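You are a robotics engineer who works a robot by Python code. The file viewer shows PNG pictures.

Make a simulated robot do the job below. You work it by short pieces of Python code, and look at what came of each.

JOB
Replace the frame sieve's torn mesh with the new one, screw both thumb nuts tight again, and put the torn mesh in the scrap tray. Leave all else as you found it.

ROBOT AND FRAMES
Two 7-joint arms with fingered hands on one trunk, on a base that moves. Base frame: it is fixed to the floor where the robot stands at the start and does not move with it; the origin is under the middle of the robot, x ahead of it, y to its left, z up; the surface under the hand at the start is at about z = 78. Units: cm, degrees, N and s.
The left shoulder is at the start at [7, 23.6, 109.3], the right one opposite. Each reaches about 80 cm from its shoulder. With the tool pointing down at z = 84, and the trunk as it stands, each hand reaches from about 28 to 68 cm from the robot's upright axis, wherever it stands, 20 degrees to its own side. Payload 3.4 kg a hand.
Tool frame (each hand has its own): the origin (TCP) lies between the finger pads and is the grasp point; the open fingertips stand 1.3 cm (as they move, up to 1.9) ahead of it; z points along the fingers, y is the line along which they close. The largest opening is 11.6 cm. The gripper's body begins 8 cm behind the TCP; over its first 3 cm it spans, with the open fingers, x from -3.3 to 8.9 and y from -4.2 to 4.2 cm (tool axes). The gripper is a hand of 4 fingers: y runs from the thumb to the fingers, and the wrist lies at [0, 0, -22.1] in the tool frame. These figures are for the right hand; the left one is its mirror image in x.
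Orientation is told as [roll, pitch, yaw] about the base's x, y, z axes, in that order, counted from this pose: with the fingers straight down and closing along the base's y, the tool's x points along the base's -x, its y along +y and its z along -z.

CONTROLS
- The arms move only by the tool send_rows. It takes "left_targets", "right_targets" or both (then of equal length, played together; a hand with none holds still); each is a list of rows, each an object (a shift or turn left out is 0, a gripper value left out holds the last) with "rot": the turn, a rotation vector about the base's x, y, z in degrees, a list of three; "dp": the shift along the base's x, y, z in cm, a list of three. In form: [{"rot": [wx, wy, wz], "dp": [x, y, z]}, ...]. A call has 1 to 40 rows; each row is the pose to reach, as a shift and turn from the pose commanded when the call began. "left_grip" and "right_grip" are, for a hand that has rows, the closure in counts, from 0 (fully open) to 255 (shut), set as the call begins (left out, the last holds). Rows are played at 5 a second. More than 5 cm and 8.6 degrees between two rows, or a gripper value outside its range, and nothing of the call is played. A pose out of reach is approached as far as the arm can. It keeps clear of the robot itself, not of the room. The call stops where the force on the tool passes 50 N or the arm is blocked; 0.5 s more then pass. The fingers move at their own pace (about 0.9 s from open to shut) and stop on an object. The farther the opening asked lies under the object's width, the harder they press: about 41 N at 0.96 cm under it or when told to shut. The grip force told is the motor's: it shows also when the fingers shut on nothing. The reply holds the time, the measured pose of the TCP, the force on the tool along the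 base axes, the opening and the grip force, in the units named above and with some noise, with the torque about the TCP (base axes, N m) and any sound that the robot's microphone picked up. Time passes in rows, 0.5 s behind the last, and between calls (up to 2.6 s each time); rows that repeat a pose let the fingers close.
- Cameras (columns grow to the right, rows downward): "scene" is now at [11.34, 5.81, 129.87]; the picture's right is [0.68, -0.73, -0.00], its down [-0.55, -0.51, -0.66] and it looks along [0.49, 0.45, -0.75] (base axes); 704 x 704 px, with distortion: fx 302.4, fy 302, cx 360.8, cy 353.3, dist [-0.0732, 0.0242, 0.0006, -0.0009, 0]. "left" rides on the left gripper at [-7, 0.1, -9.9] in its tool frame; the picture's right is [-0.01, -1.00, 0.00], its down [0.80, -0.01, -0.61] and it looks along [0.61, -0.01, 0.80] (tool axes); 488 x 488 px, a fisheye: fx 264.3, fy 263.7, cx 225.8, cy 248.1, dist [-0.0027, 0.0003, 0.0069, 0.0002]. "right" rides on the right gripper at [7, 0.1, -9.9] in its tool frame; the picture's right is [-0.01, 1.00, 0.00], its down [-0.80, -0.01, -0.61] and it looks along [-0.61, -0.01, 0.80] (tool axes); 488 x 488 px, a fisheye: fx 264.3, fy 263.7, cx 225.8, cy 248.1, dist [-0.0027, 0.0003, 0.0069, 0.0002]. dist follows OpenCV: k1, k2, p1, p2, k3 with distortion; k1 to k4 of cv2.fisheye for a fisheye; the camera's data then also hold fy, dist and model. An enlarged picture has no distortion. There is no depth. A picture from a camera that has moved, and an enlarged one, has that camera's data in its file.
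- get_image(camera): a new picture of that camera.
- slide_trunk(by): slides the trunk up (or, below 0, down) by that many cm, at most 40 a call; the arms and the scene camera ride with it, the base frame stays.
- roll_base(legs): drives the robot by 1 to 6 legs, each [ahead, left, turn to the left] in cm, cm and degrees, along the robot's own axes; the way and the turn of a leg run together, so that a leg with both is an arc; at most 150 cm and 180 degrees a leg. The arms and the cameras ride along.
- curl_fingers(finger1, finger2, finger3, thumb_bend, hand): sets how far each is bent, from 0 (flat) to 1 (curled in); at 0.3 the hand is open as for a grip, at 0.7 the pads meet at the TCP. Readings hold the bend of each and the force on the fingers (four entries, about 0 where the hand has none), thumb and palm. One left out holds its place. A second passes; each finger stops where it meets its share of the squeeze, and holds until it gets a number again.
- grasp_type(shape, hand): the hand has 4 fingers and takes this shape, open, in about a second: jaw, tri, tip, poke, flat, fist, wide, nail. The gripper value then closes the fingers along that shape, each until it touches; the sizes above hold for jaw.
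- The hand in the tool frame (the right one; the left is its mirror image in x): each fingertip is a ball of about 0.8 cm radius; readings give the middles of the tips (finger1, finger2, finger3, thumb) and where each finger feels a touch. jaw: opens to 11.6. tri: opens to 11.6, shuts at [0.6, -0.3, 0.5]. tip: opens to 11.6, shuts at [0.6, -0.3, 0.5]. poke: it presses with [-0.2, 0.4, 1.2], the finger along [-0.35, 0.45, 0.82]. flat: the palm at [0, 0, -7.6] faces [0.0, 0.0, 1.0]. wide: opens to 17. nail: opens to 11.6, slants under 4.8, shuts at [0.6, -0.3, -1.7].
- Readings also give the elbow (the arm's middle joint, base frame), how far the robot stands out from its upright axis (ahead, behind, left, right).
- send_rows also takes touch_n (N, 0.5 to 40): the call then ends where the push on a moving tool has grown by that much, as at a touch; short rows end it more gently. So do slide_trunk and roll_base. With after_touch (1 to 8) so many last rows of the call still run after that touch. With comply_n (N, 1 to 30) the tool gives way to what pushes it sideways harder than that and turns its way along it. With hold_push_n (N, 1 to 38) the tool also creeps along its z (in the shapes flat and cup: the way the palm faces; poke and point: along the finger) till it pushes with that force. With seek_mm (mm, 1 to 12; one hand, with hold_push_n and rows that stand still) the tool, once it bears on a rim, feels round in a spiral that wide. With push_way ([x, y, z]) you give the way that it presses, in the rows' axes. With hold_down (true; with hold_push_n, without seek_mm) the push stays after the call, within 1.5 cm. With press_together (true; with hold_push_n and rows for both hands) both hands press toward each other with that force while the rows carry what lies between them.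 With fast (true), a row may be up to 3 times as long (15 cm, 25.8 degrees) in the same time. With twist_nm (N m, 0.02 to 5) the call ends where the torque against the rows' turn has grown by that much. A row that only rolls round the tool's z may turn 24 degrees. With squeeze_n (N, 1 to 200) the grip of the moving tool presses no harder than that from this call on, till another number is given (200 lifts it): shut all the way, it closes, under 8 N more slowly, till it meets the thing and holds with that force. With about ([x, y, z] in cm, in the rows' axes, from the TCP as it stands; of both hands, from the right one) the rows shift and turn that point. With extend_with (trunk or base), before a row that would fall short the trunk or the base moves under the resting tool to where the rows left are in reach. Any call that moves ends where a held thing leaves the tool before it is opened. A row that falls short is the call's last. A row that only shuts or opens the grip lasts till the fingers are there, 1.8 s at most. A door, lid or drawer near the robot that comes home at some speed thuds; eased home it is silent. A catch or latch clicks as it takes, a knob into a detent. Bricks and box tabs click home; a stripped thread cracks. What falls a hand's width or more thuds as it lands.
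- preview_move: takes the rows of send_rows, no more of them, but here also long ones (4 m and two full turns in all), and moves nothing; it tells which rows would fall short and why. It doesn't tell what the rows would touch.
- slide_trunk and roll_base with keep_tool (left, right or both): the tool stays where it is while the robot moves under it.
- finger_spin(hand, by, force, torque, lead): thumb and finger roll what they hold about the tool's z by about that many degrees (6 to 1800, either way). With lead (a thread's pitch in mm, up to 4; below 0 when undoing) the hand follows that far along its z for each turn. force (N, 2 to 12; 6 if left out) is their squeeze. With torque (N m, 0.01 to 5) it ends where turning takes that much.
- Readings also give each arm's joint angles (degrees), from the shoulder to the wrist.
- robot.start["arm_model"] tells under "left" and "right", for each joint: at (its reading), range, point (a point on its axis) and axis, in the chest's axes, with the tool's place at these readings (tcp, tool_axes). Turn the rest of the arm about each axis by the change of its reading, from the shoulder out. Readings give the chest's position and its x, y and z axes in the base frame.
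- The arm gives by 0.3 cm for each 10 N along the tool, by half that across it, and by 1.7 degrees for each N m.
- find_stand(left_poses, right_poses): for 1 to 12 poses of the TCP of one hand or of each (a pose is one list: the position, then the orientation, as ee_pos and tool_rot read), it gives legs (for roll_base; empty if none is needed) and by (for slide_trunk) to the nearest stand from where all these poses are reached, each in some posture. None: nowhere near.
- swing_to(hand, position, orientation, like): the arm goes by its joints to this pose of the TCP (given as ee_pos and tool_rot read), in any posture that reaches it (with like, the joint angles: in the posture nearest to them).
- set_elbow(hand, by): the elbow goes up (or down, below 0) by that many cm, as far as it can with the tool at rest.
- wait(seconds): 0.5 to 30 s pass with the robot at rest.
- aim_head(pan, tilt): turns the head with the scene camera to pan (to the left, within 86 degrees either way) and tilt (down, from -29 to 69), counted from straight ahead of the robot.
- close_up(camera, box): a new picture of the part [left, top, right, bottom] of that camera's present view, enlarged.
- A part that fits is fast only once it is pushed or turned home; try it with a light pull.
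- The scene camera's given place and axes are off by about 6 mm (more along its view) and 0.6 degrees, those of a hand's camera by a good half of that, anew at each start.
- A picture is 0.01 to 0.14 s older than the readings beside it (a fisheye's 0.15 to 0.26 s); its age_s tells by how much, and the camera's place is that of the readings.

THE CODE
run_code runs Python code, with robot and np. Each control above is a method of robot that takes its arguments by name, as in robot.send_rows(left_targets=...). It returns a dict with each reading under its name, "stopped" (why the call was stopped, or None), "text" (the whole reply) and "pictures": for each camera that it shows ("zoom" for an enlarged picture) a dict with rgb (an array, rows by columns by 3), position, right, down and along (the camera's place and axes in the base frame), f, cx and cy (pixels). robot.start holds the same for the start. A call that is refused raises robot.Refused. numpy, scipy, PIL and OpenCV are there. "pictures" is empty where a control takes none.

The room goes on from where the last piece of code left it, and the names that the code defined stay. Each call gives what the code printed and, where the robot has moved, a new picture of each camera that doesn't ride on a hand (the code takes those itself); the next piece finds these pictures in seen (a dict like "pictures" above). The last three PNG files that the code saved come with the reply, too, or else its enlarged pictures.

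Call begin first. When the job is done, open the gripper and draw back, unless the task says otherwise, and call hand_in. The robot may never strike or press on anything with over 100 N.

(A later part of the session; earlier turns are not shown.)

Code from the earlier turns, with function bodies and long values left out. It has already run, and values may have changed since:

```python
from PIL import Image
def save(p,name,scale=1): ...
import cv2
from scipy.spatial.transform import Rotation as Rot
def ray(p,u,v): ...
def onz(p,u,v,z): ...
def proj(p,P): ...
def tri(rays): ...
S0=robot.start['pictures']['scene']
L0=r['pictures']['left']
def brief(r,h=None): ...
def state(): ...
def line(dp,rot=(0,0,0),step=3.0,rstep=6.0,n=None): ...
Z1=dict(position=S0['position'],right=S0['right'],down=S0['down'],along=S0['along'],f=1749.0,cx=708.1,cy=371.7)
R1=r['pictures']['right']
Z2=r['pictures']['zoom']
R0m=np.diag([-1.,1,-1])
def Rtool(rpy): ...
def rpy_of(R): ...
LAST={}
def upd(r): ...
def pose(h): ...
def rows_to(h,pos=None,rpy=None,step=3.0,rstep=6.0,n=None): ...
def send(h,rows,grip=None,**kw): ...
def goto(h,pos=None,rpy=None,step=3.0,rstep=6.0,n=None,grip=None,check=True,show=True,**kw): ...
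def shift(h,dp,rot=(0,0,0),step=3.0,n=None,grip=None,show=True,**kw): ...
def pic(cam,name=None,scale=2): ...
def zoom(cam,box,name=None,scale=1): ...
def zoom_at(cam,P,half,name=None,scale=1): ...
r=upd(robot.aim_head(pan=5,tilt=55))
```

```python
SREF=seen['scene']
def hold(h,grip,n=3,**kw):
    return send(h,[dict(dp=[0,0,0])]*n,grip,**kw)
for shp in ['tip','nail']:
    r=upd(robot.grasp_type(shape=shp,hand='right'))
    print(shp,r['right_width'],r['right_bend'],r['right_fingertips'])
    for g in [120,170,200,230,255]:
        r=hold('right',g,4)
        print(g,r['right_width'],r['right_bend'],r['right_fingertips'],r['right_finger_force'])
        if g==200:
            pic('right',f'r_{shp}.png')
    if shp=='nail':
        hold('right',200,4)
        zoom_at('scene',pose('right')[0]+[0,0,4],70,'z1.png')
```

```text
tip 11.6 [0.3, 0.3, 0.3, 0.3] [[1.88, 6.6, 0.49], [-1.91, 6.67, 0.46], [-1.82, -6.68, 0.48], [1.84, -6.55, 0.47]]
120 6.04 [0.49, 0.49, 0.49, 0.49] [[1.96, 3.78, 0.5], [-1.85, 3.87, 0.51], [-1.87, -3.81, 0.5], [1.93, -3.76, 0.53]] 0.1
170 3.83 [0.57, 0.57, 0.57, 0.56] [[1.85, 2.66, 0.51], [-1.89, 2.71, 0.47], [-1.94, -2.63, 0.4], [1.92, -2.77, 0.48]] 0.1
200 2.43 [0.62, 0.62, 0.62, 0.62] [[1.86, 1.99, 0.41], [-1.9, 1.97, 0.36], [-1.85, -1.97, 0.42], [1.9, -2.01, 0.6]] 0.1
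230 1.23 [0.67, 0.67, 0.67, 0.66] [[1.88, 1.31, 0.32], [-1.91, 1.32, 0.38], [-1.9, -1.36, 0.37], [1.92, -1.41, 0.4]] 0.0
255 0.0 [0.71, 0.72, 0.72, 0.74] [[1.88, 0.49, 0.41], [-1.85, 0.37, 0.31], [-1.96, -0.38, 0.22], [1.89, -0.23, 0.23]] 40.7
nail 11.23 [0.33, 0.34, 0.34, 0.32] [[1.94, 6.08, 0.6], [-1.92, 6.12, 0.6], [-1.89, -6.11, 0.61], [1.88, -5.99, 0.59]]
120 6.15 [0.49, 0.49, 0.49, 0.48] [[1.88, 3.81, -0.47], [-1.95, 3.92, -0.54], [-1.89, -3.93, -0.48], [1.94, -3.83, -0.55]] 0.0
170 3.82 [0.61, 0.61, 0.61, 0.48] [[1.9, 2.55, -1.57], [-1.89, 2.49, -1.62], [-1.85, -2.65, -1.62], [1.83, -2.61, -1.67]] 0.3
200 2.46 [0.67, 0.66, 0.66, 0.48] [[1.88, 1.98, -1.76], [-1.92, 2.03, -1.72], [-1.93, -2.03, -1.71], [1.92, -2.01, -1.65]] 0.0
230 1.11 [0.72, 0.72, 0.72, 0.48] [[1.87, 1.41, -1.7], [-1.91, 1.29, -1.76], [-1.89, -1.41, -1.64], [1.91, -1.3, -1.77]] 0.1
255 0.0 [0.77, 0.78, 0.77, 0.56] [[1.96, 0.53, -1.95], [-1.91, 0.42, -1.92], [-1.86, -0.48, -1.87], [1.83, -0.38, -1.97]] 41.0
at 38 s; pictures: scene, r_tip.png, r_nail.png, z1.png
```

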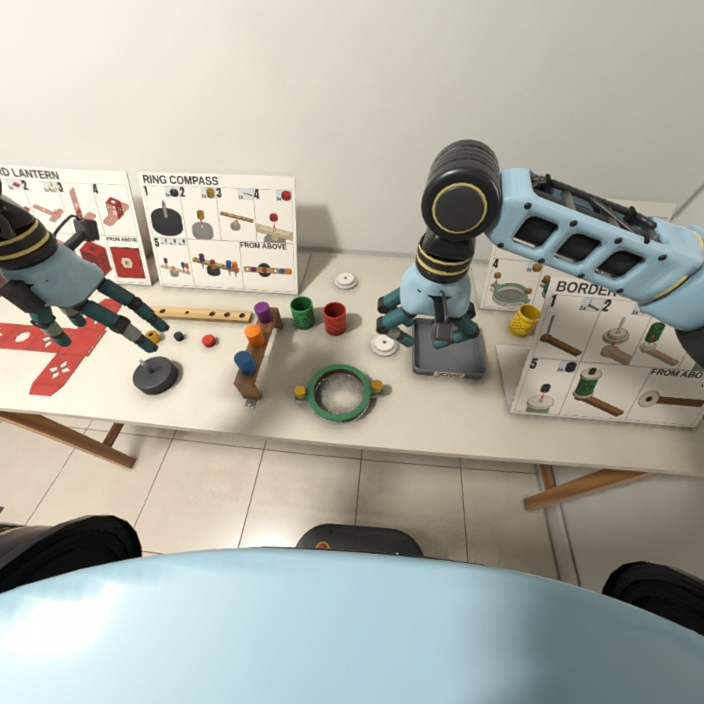

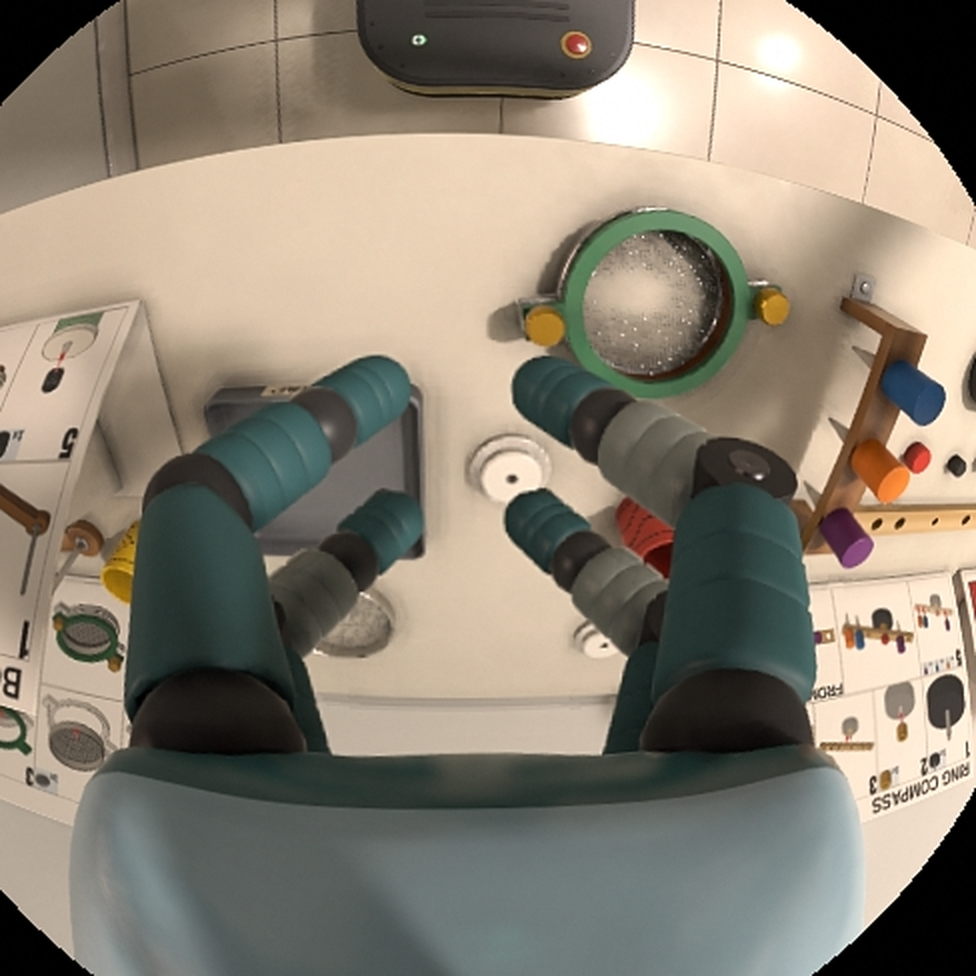

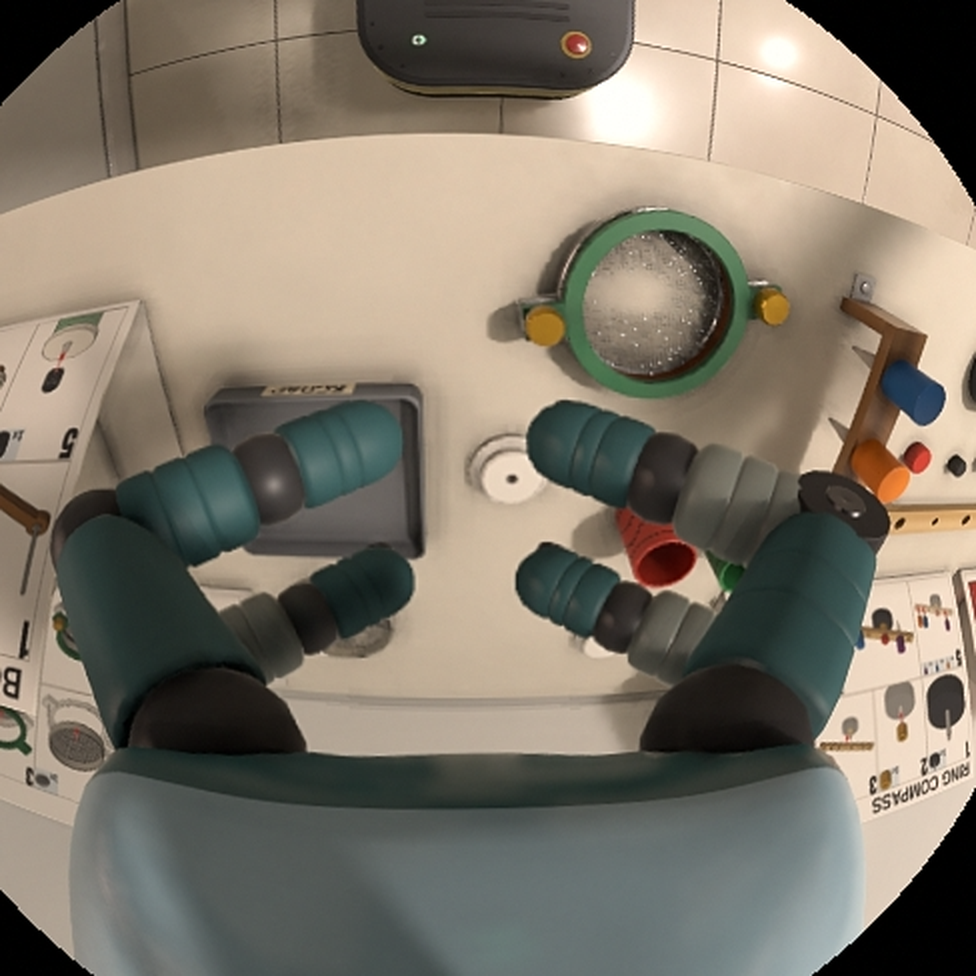

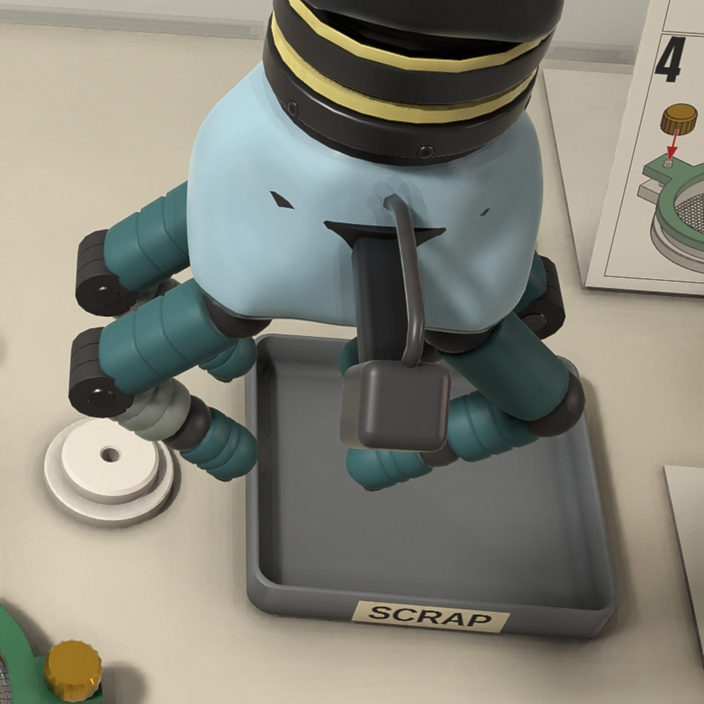

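```python
r=upd(robot.grasp_type(shape='tip',hand='right'))
hold('right',200,4)
try:
    r=upd(robot.finger_spin(hand='right',by=-60,force=4)); print(r['text'])
except robot.Refused as e: print('refused',e)
```

```text
clock: 44.4
left_ee_pos: [23.92, 76.97, 106.76]
left_tool_rot: [0.0, 0.1, 10.2]
left_ft_force: [0.1, 0.2, 0.4]
left_mean force: [-0.27, -0.17, 0.02]
left_wrist_torque: [-0.06, 0.01, -0.01]
left_width: 11.61
left_finger_force: 0.1
left_shape: jaw
left_bend: [0.3, 0.3, 0.3, 0.3]
left_finger forces: [0.1, 0.0, 0.0, 0.0, 0.0, 0.0]
left_fingertips: [[-1.84, 6.61, 0.45], [1.89, 6.54, 0.47], [1.91, -6.6, 0.49], [-1.92, -6.59, 0.48]]
left_joint angles: [-0.3, 89.9, 18.4, 120.5, -80.7, 105.5, -58.2]
left_elbow: [-4.61, 84.87, 120.27]
right_ee_pos: [35.97, 33.8, 104.09]
right_tool_rot: [-0.1, 0.2, 10.0]
right_ft_force: [-0.4, 1.0, -0.5]
right_mean force: [0.04, 0.05, 0.01]
right_wrist_torque: [-0.01, 0.0, -0.01]
right_width: 0.0
right_finger_force: 4.6
right_shape: tip
right_bend: [0.7, 0.71, 0.71, 0.7]
right_finger forces: [0.0, 0.1, 0.0, 0.0, 0.1, 0.0]
right_fingertips: [[1.85, 0.74, 0.57], [-1.84, 0.58, 0.57], [-1.91, -0.64, 0.5], [1.9, -0.59, 0.46]]
right_joint angles: [90.5, 30.8, -78.6, 109.7, 94.4, -100.9, -10.7]
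right_elbow: [32.4, 3.9, 120.59]
trunk travel left (down, up): [-70.1, 23.9]
robot x, y, heading: [-5.62, 32.9, 10.2]
stands out: [45.8, 26.3, 57.4, 41.4]
chest position: [-4.9, 33.24, 119.6]
chest axes: [[0.9843, 0.1762, -0.0023], [-0.1762, 0.9843, -0.0011], [0.002, 0.0015, 1.0]]
head pan, tilt: [5.1, 55.0]
fingers rolled: 0.0
strokes: 0
stopped: the jaws are shut, and hold nothing
at 44 s; pictures: scene
```

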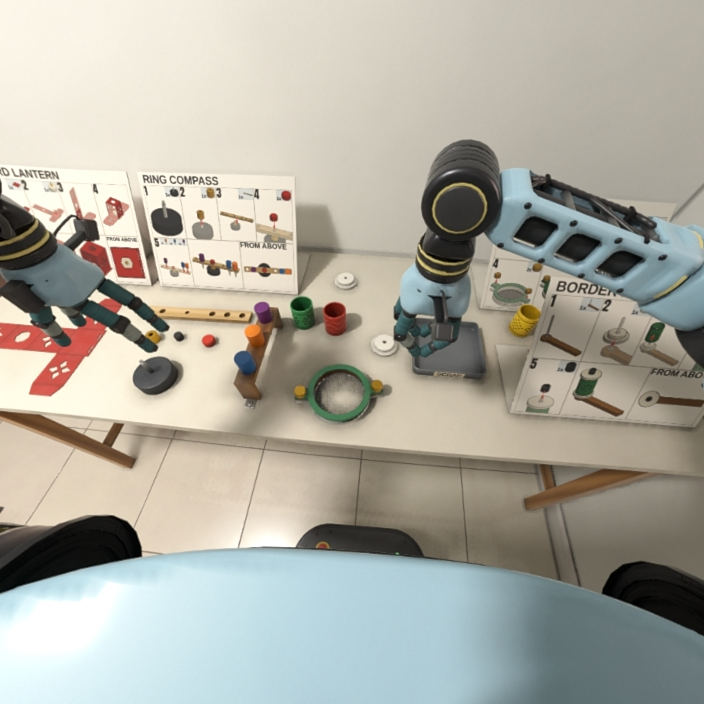

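```python
upd(robot.grasp_type(shape='jaw',hand='right'))
FE={'w1':np.array([51.5,41.5,79.3]),'w2':np.array([71,57.5,79.3]),'nR':np.array([39,40.6,81.6]),'nL':np.array([33.2,56.9,81.6])}
OBS=[]
def collect(h,feats=FE,half=28):
    r=upd(robot.wait(seconds=0.5))
    p=pic(h); tp,tR=pose(h)
    for k,P in feats.items():
        if np.dot(P-p['position'],p['along'])<=0: continue
        u,v=proj(p,P)[0]
        if not(half<u<488-half and half<v<370) : continue
        if np.hypot(u-226,v-248)>270: continue
        hf=41
        if not(hf<u<488-hf and hf<v<488-hf): continue
        z=zoom(h,[u-hf,v-hf,u+hf,v+hf])
        OBS.append(dict(h=h,k=k,z=z,p=p,tp=tp,tR=tR))
    return p
poses=[([44,42,98],[0,0,10]),([47,44,93],[0,0,10]),([44,44,95],[0,0,60]),([44,42,95],[0,0,-40]),([44,42,95],[0,0,-85]),([44,44,97],[0,0,110])]
for ps,rp in poses:
    try:
        goto('right',ps,rp,rstep=8,show=False); collect('right'); print(LAST['right_ee_pos'],LAST['right_tool_rot'],LAST['right_joint angles'],len(OBS))
    except RuntimeError as e: print(ps,rp,e)
def montage(ims,name,cols=5,sz=240):
    rows=(len(ims)+cols-1)//cols
    M=np.zeros((rows*sz,cols*sz,3),np.uint8)
    for i,im in enumerate(ims):
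        M[(i//cols)*sz:(i//cols+1)*sz,(i%cols)*sz:(i%cols+1)*sz]=cv2.resize(im,(sz,sz),interpolation=cv2.INTER_AREA)
    Image.fromarray(M).save(name)
ims=[]
for i,o in enumerate(OBS):
    im=o['z']['rgb'].copy(); cv2.putText(im,f"{i}{o['k']}",(5,40),0,1.4,(255,0,0),3); ims.append(im)
montage(ims,'m.png')
print({k:(v if k!='rgb' else v.shape) for k,v in OBS[0]['z'].items()})
print({k:(v if k!='rgb' else v.shape) for k,v in OBS[0]['p'].items()})
```

```text
[44.0, 41.98, 97.94] [-0.1, -0.2, 10.1] [86.2, 11.6, -84.0, 77.6, 84.9, -94.2, -24.4] 4
[47.05, 44.14, 93.08] [0.3, -0.2, 10.2] [82.2, 4.3, -86.0, 62.3, 81.5, -88.9, -32.2] 8
[43.96, 43.9, 94.91] [0.0, 0.3, 59.9] [84.9, 7.3, -86.8, 72.2, 84.4, -91.1, -75.0] 12
[43.96, 41.94, 95.04] [-0.4, -0.3, -40.0] [83.0, 11.1, -84.9, 76.5, 82.3, -92.4, 25.2] 15
[43.94, 42.08, 94.97] [0.1, -0.1, -84.9] [83.2, 11.3, -84.0, 77.1, 82.3, -93.0, 70.4] 17
PREVIEW: right hand would fall short: row 17, 18, 19, 20, 21 (row 17: joint 3, 7 at its end (1 is at the shoulder); short by 0.2 cm and 9.0 degrees; another posture of the arm reaches the last pose; with extend_with the robot looks for a place from which the rows are in reach)
right fingertips at the last pose, as now bent (base frame): [[38.6, 40.0, 96.6], [37.3, 43.6, 96.6], [49.6, 48.0, 96.5], [50.9, 44.4, 96.5]]
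[44, 44, 97] [0, 0, 110] not in reach
{'position': array([ 36.9 ,  40.8 , 107.76]), 'right': array([-0.1657,  0.9862, -0.0011]), 'down': array([0.7816, 0.1321, 0.6095]), 'along': array([ 0.6013,  0.1001, -0.7928]), 'f': 1478.6, 'cx': 326.3, 'cy': 527.8, 'age_s': 0.253, 'rgb': (488, 488, 3)}
{'position': array([ 36.9 ,  40.8 , 107.76]), 'right': array([-0.1657,  0.9862, -0.0011]), 'down': array([0.7816, 0.1321, 0.6095]), 'along': array([ 0.6013,  0.1001, -0.7928]), 'f': 264.3, 'cx': 225.8, 'cy': 248.1, 'fy': 263.7, 'dist': array([-0.0027,  0.0003,  0.0069,  0.0002]), 'model': 'fisheye', 'age_s': 0.253, 'rgb': (488, 488, 3)}
at 57 s; pictures: scene, m.png
```

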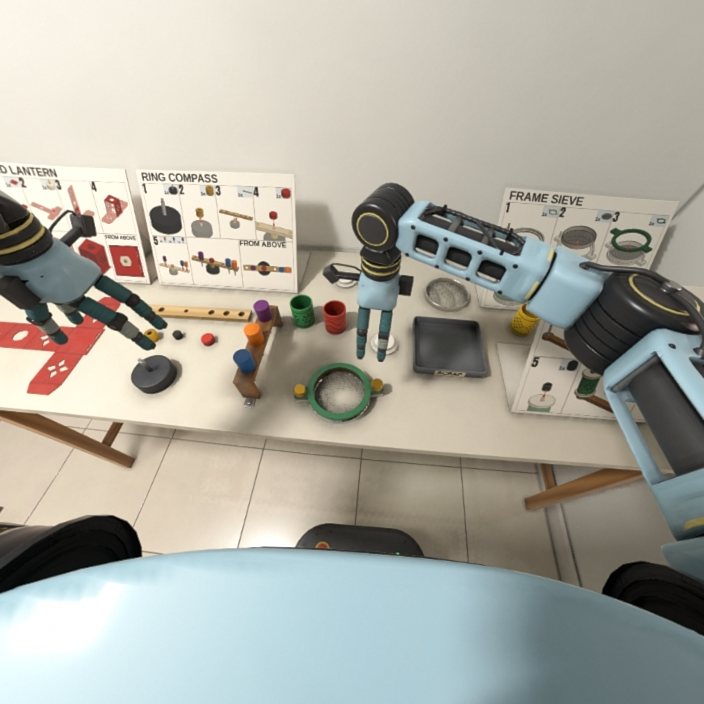

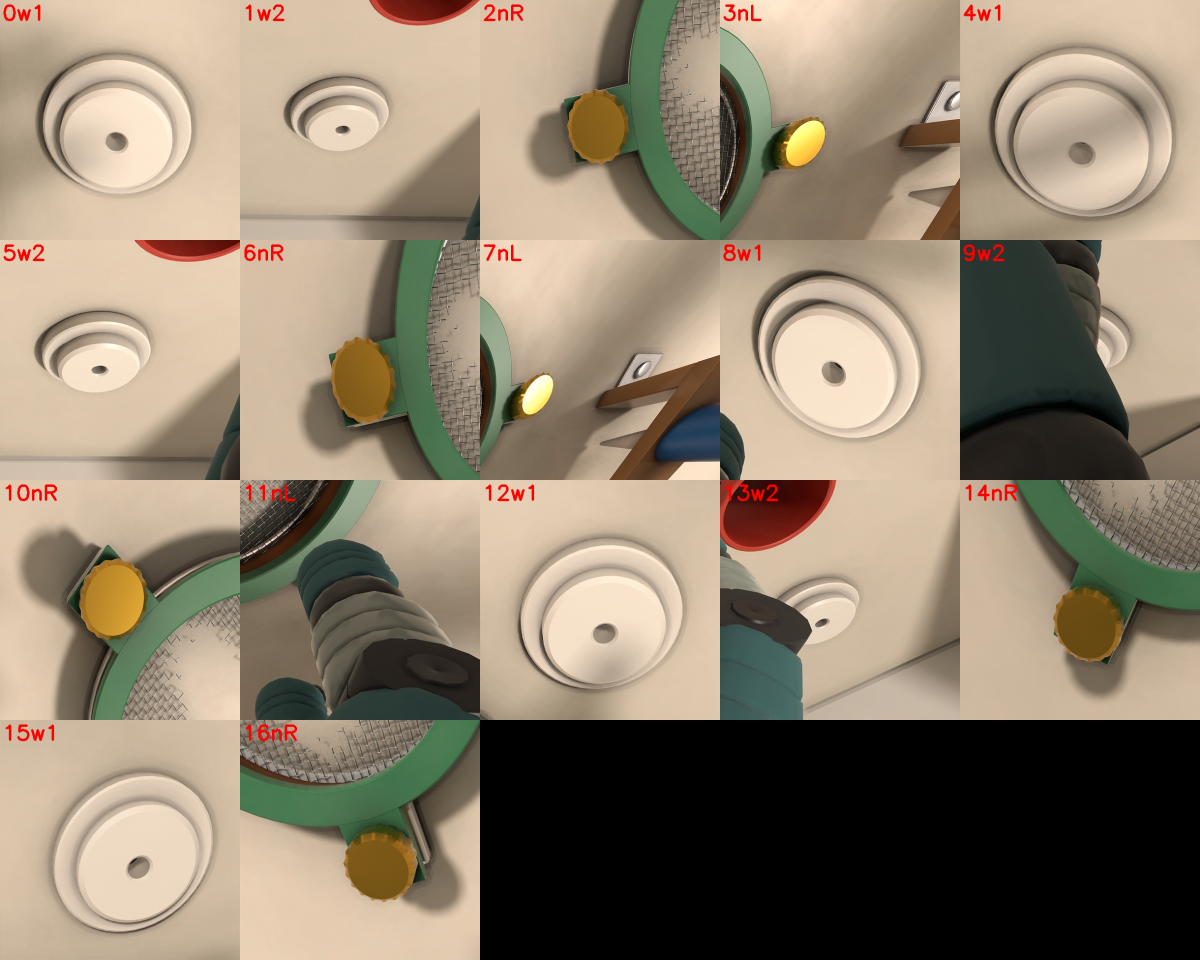

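```python
n0=len(OBS)
poses=[([34,48,96],[0,0,10]),([33,42,94],[0,-20,10]),([40,47,96],[0,22,10]),([40,36,94],[0,0,85]),([40,36,94],[20,0,85]),([52,48,97],[0,0,-60]),([36,54,99],[0,0,-20])]
for ps,rp in poses:
    try:
        goto('right',ps,rp,rstep=8,show=False); collect('right'); print(LAST['right_ee_pos'],LAST['right_tool_rot'],LAST['right_joint angles'],len(OBS))
    except RuntimeError as e: print(ps,rp,e)
ims=[]
for i,o in enumerate(OBS):
    if i<n0: continue
    im=o['z']['rgb'].copy(); cv2.putText(im,f"{i}{o['k']}",(5,40),0,1.4,(255,0,0),3); ims.append(im)
montage(ims,'m.png',sz=244)
```

```text
[34.04, 47.9, 96.12] [0.3, 0.2, 9.8] [86.1, 3.1, -86.6, 86.5, 86.0, -92.6, -6.6] 21
[32.93, 41.9, 93.74] [0.1, -20.1, 9.9] [87.7, 15.6, -95.4, 116.4, 65.6, -89.6, 12.1] 25
[40.08, 47.02, 96.24] [0.0, 22.1, 10.2] [85.0, -11.1, -83.0, 39.0, 98.0, -105.1, -37.9] 28
[40.26, 36.32, 94.04] [0.1, -0.2, 84.9] [83.2, 25.8, -86.9, 98.3, 84.0, -90.8, -92.5] 32
[39.72, 35.82, 93.8] [19.8, 0.2, 84.9] [79.4, 22.2, -83.3, 80.7, 98.9, -96.7, -105.6] 35
PREVIEW: right hand would fall short: row 19 (row 19: joint 2 at its end (1 is at the shoulder); short by 0.7 cm and 5.0 degrees; no clear posture reaches the last pose from here; it does with the base 10.0 cm ahead and 0.0 to the left; it does with the tool turned by [8.0, -13.0, 0.0] degrees about the base axes; with extend_with the robot looks for a place from which the rows are in reach)
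right fingertips at the last pose, as now bent (base frame): [[56.7, 52.9, 96.6], [58.7, 49.7, 96.6], [47.3, 43.1, 96.6], [45.4, 46.3, 96.6]]
[52, 48, 97] [0, 0, -60] not in reach
[36.16, 54.11, 99.19] [0.1, -0.1, -19.6] [90.4, -11.6, -87.1, 63.3, 88.9, -92.5, 14.7] 39
at 72 s; pictures: scene, m.png
```

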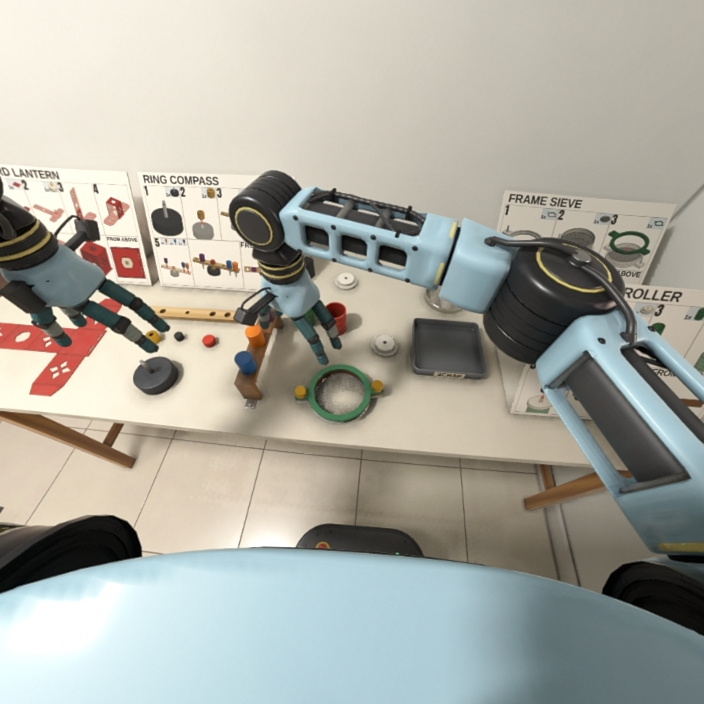

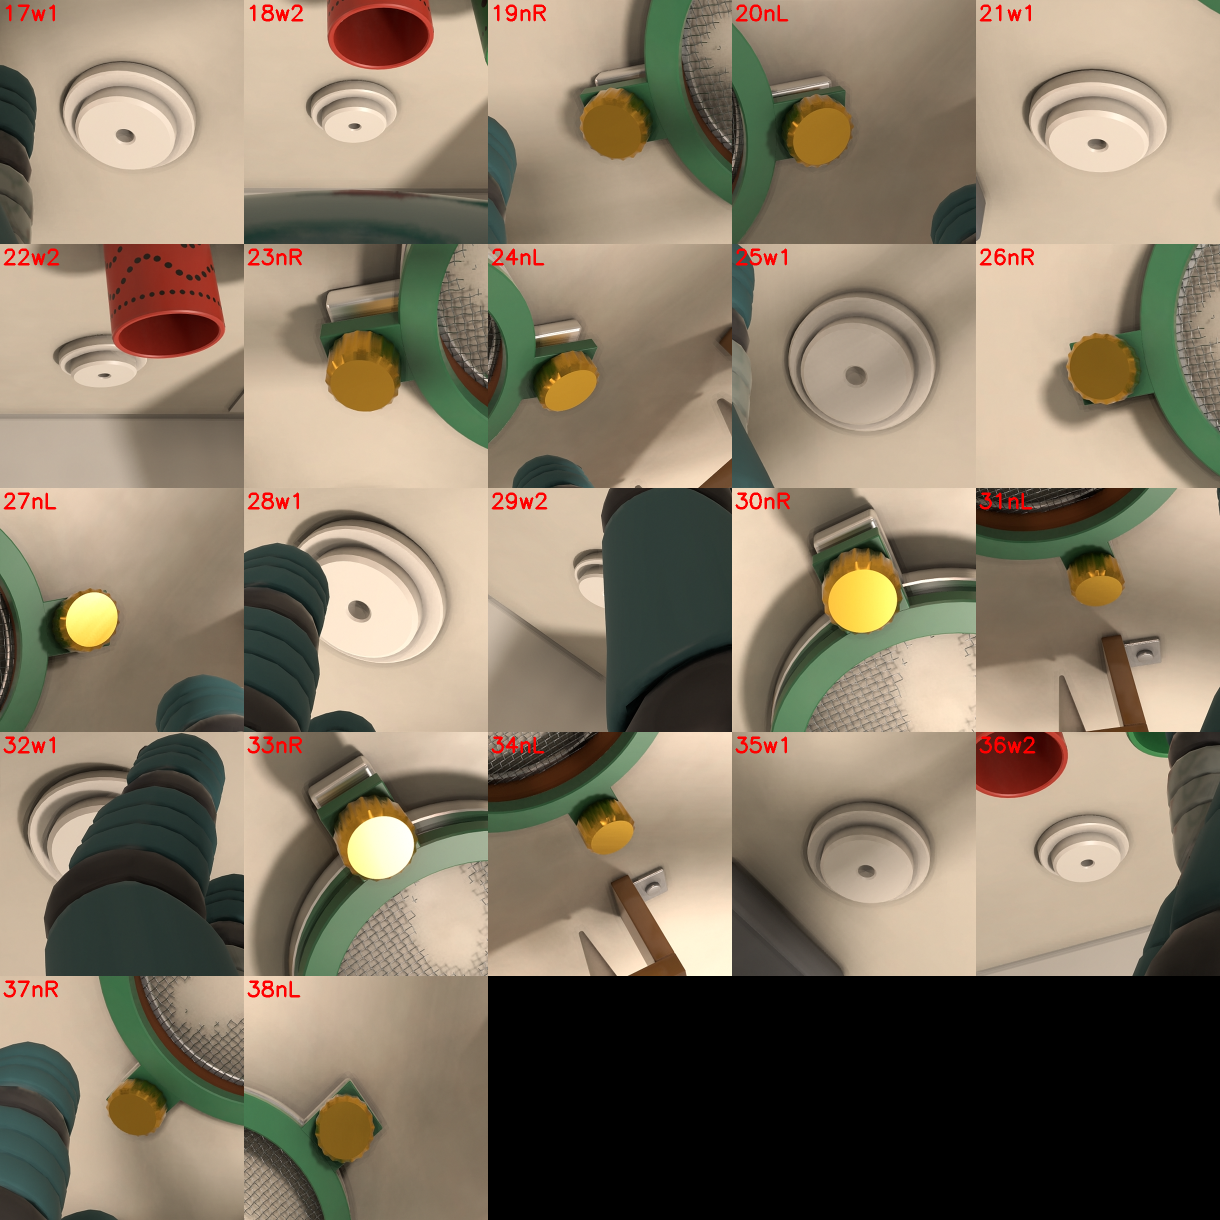

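```python
from scipy.optimize import least_squares
pk1={0:(116,142),1:(103,129.5),2:(117,126),3:(85,144),4:(121,153),5:(99,129.5),6:(121,141),7:(57,154),8:(114,132.5),10:(112,121),12:(124,153),13:(102,143),14:(128,146),15:(138.5,147),16:(139,150)}
pk2={17:(125,135.5),18:(110.5,126),19:(125,127),20:(86,135),21:(121,144.5),22:(104,131.5),23:(119,141),24:(83,146),25:(124,131.5),26:(125,125),27:(91.5,131),28:(114,122),30:(130,113),31:(120,102),33:(137,115),34:(124,105),35:(134,138.5),36:(111,131),37:(136,137),38:(100,153)}
for i,(u,v) in pk1.items(): OBS[i]['uv']=np.array([u,v])*488/240
for i,(u,v) in pk2.items(): OBS[i]['uv']=np.array([u,v])*2.
CAL={'right':np.zeros(6),'left':np.zeros(6),'scene':np.zeros(6)}
def corr(p,c):
    if isinstance(c,str): c=CAL[c]
    A=np.stack([p['right'],p['down'],p['along']],1).astype(float)
    U,_,Vt=np.linalg.svd(A);A=U@Vt
    q=dict(p); q['position']=np.array(p['position'])+A@c[:3]
    B=A@Rot.from_rotvec(c[3:],degrees=True).as_matrix()
    q['right'],q['down'],q['along']=B[:,0],B[:,1],B[:,2]
    return q
names=list(FE)
def res(x,obs):
    out=[]
    for o in obs:
        q=corr(o['z'],x[:6]); P=x[6+3*names.index(o['k']):][:3]
        oo,d=ray(q,*o['uv']); out+=list(np.cross(P-oo,d))
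    return np.array(out+list(x[:3]*0.05)+list(x[3:6]*0.05))
obs=[o for o in OBS if 'uv' in o and o['h']=='right']
x0=np.r_[np.zeros(6),np.concatenate([FE[k] for k in names])]
s=least_squares(res,x0,args=(obs,))
print(s.x[:6].round(3)); 
for i,k in enumerate(names): print(k,s.x[6+3*i:9+3*i].round(2)); FE[k]=s.x[6+3*i:9+3*i]
e=np.linalg.norm(res(s.x,obs)[:-6].reshape(-1,3),axis=1); print(e.round(2), np.sqrt((e**2).mean()))
J=s.jac; cov=np.linalg.inv(J.T@J)*(e**2).mean()/2; print(np.sqrt(np.diag(cov)).round(3))
CAL['right']=s.x[:6]
print(np.linalg.norm(FE['nR']-FE['nL']))
```

```text
[-0.179  0.286 -0.2    0.04  -0.428 -0.034]
w1 [52.41 40.96 80.02]
w2 [72.37 56.58 80.23]
nR [39.04 40.04 82.19]
nL [33.45 55.65 82.31]
[0.08 0.07 0.18 0.13 0.1  0.04 0.09 0.04 0.11 0.04 0.1  0.05 0.05 0.04
 0.1  0.02 0.04 0.17 0.13 0.12 0.1  0.14 0.04 0.06 0.05 0.02 0.09 0.05
 0.04 0.06 0.07 0.02 0.04 0.16 0.02] 0.0881383869493881
[0.071 0.083 0.07  0.146 0.132 0.137 0.047 0.031 0.101 0.153 0.095 0.157
 0.026 0.025 0.084 0.047 0.048 0.082]
16.580202047710557
at 72 s; pictures: none, as the robot has not moved
```

```python
def circ(c,r,z,n=90):
    t=np.linspace(0,2*np.pi,n); return np.stack([c[0]+r*np.cos(t),c[1]+r*np.sin(t),np.full(n,z)],1)
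def overlay(p,curves,name,scale=2,cal=None):
    q=corr(p,cal) if cal else p
    im=cv2.resize(p['rgb'],None,fx=scale,fy=scale,interpolation=cv2.INTER_CUBIC)
    cols=[(255,0,0),(0,0,255),(255,0,255),(0,255,255),(255,255,0),(0,255,0)]
    for i,c in enumerate(curves):
        uv=(proj(q,c)+.5)*scale-.5
        for a in uv:
            if np.all(np.abs(a)<1e4): cv2.circle(im,(int(round(a[0])),int(round(a[1]))),1,cols[i%6],-1)
    Image.fromarray(im).save(name)
for j,i in enumerate([23,33,26]):
    o=OBS[i]; P=FE[o['k']]
    overlay(o['z'],[circ(P,1.1,P[2]),circ(P,1.2,P[2]-1.4)],f'o{j}.png',cal='right')
```

```text
at 72 s; pictures: o0.png, o1.png, o2.png
```

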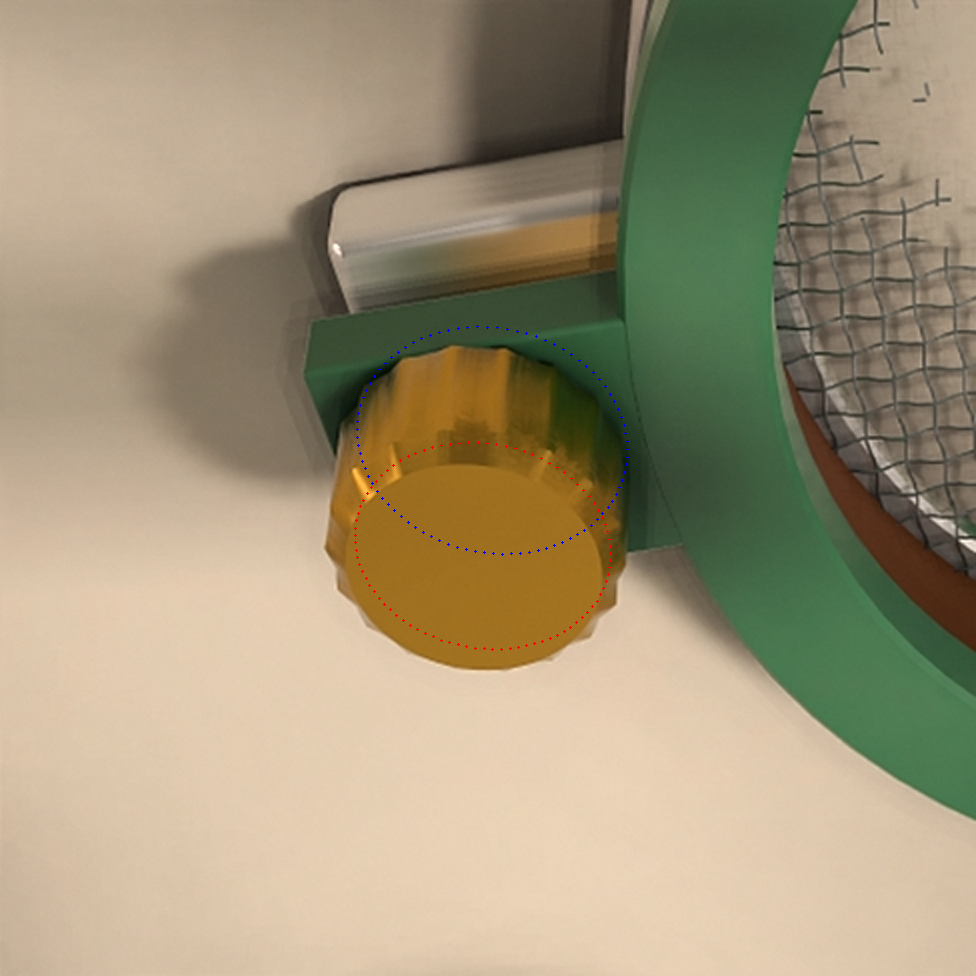

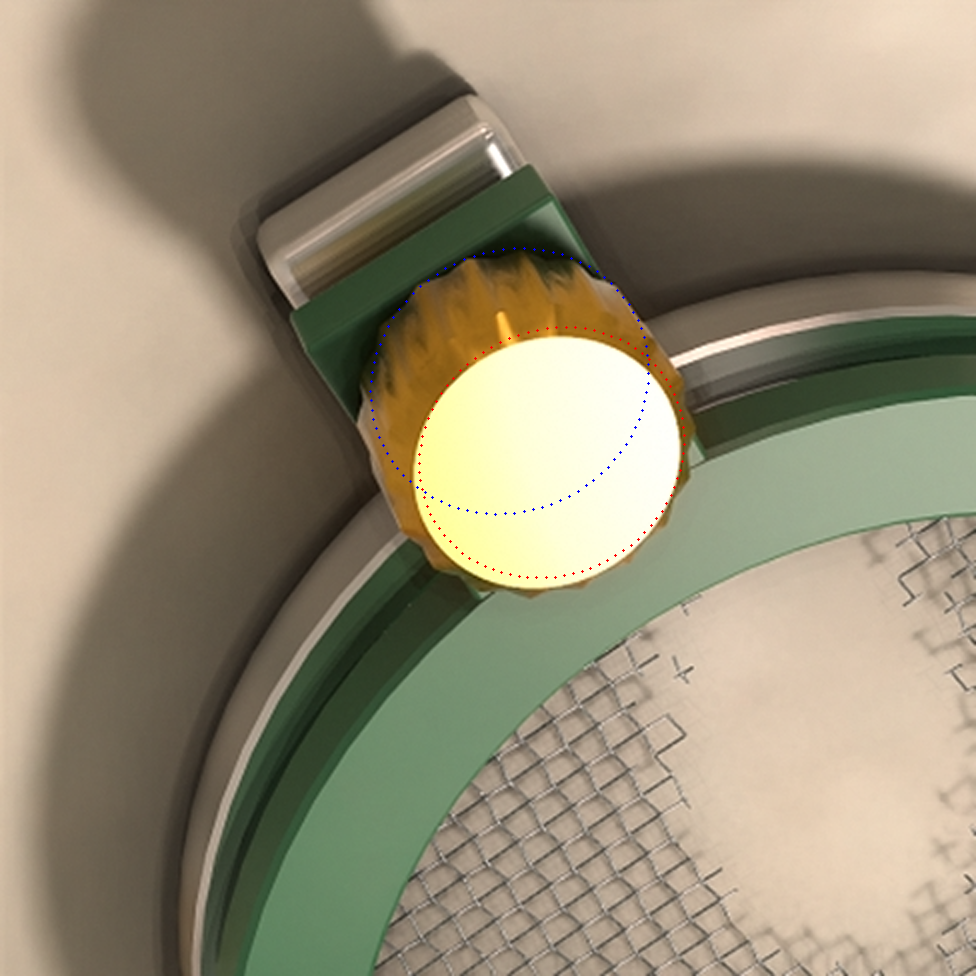

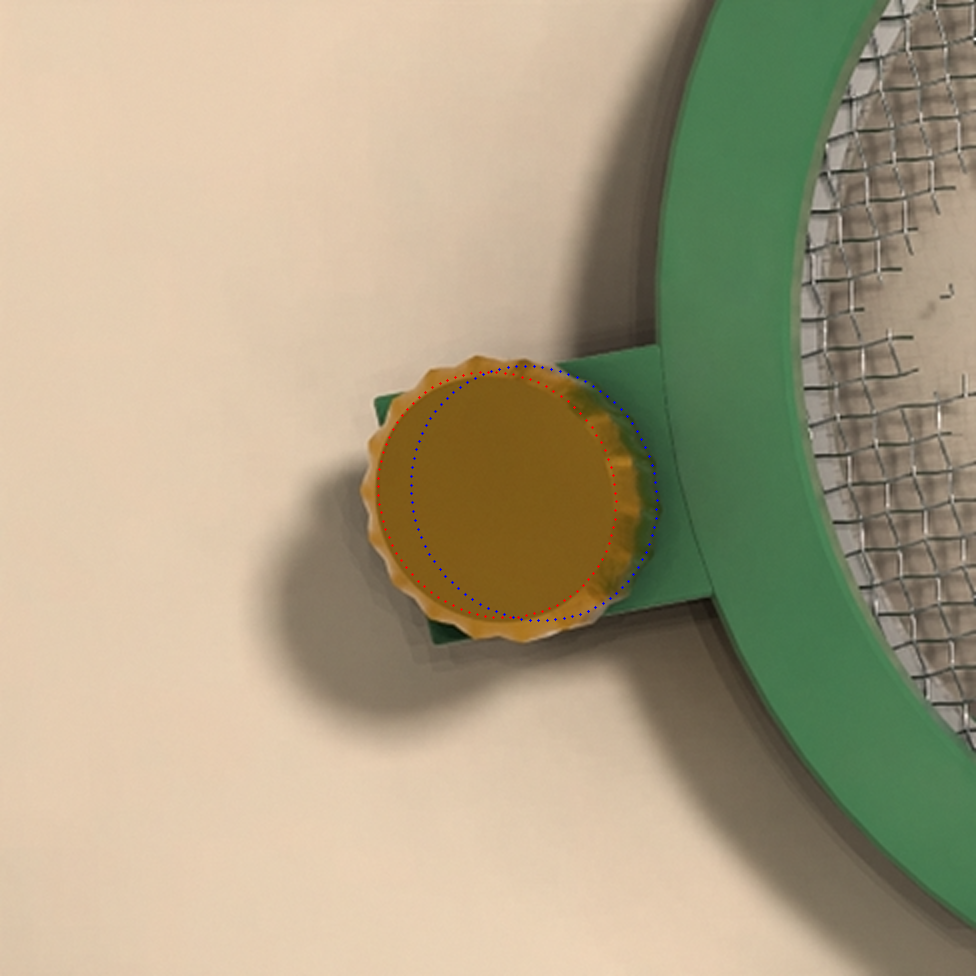

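```python
pa=OBS[38]['p']; pb=OBS[24]['p']; pc=OBS[31]['p']
save(pa,'a.png',2); save(pb,'b.png',2); save(pc,'c.png',2)
```

```text
at 72 s; pictures: a.png, b.png, c.png
```

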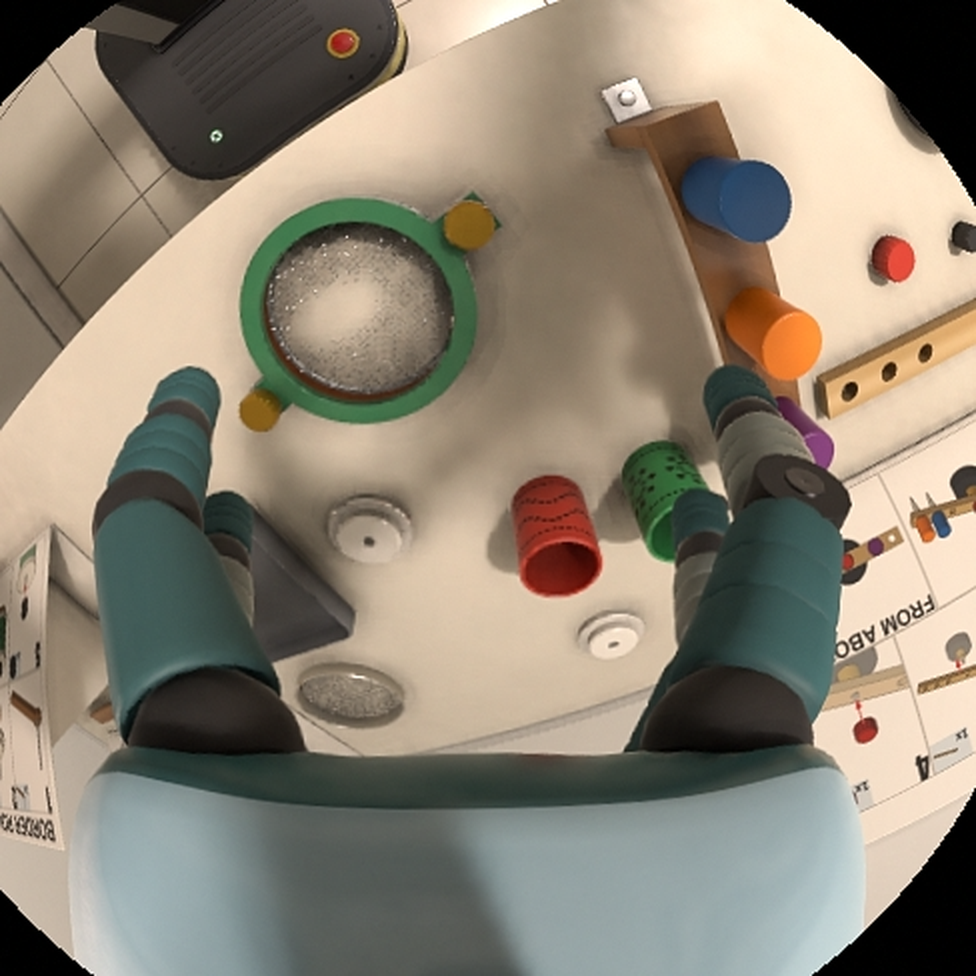

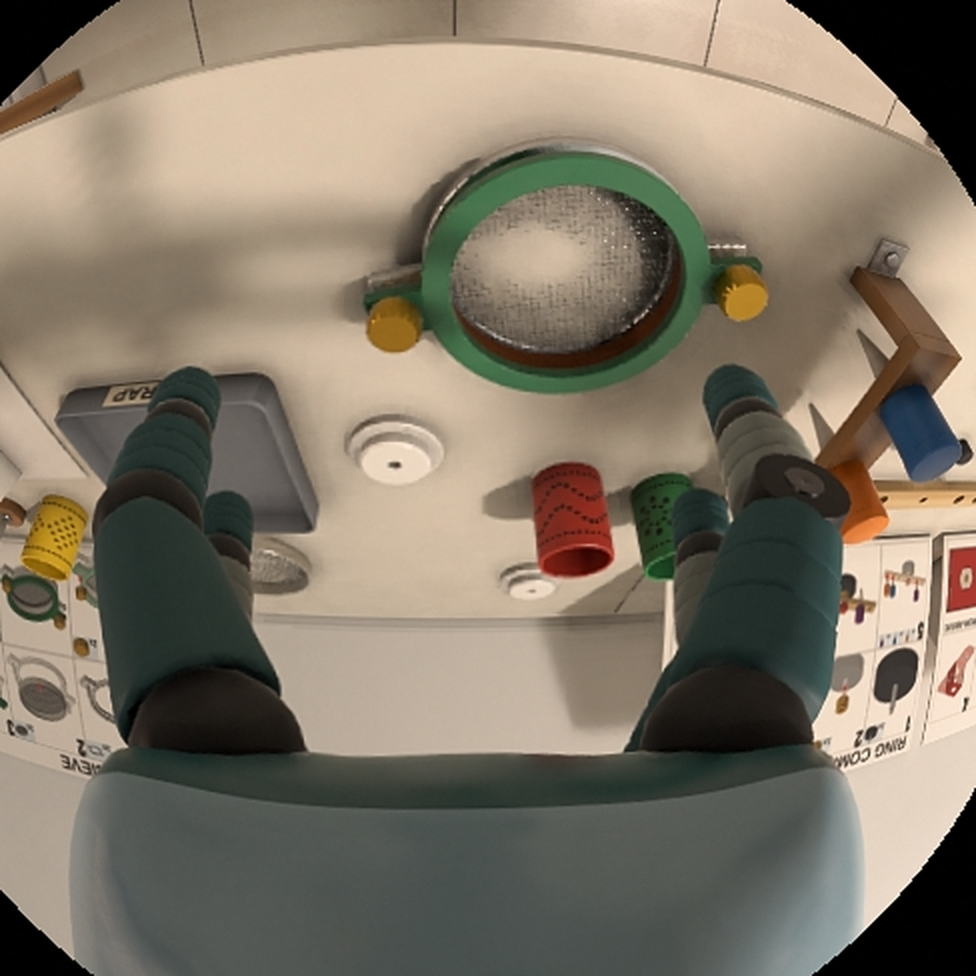

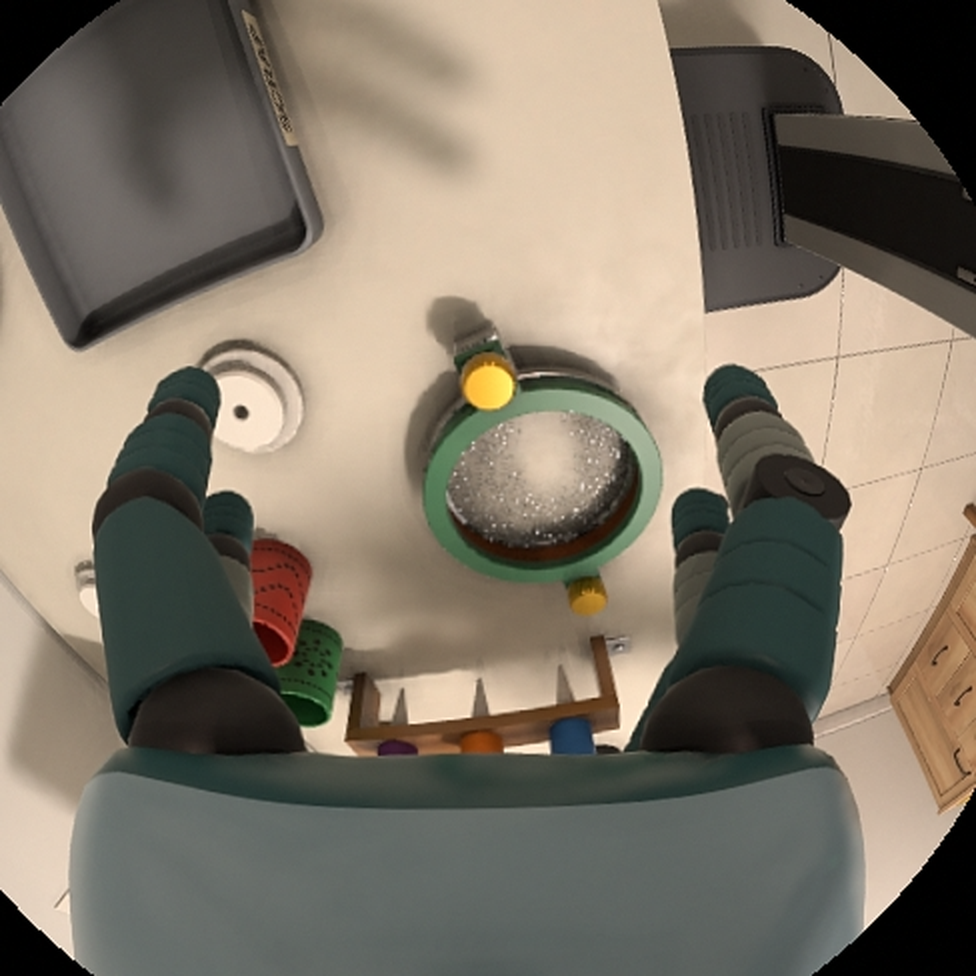

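```python
qa,qb,qc=[corr(p,'right') for p in (pa,pb,pc)]
def r2(q,u,v): return ray(q,u/2-.25,v/2-.25)
def show(n,t): print(n,t[0].round(2),np.round(t[1],2))
show('blue top',tri([r2(qa,755,200),r2(qb,935,460)]))
show('orange top',tri([r2(qa,790,345),r2(qb,865,526)]))
show('rack top near-right corner',tri([r2(qa,642,132),r2(qb,916,345),r2(qc,619,707)]))
show('rack top near-left corner',tri([r2(qa,718,102),r2(qb,960,357)]))
show('rack foot',tri([r2(qa,605,132),r2(qb,851,277),r2(qc,603,637)]))
show('screw',tri([r2(qa,627,98),r2(qb,891,258),r2(qc,618,645)]))
show('red cup top',tri([r2(qa,560,566),r2(qb,576,559)]))
show('new mesh',tri([r2(qa,350,697),r2(corr(R1,'right'),315,512)]))
for k,uv in dict(a=(322,235),b=(75,347)).items(): print('tray',onz(qc,uv[0]/2,uv[1]/2,80.5).round(1))
for k,uv in dict(a=(415,321),b=(479,324),c=(486,375),d=(413,371),bl=(511,413),tl=(547,277),mesh=(447,294)).items(): print(k,onz(SREF,*uv,80.5).round(1),onz(SREF,*uv,78.2).round(1))
```

```text
blue top [34.3  67.22 89.13] [0.02 0.02]
orange top [41.17 68.27 89.09] [0.03 0.03]
rack top near-right corner [30.86 64.41 85.23] [0.14 0.18 0.15]
rack top near-left corner [30.23 68.61 85.  ] [0.02 0.02]
rack foot [31.07 64.29 78.83] [0.25 0.35 0.17]
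screw [29.24 66.51 78.3 ] [0.02 0.11 0.1 ]
red cup top [55.   54.26 84.89] [0.07 0.07]
new mesh [74.23 27.25 78.74] [0.04 0.04]
tray [45.7 32.3 80.5]
tray [61.5 34.8 80.5]
a [60.4 36.  80.5] [62.5 36.  78.2]
b [63.9 19.8 80.5] [66.1 19.2 78.2]
c [48.7 17.6 80.5] [50.3 16.9 78.2]
d [45.4 34.  80.5] [46.8 33.9 78.2]
bl [40.5 12.  80.5] [41.8 11.  78.2]
tl [88.5  0.4 80.5] [91.7 -1.  78.2]
mesh [72.6 29.  80.5] [75.2 28.7 78.2]
at 72 s; pictures: none, as the robot has not moved
```

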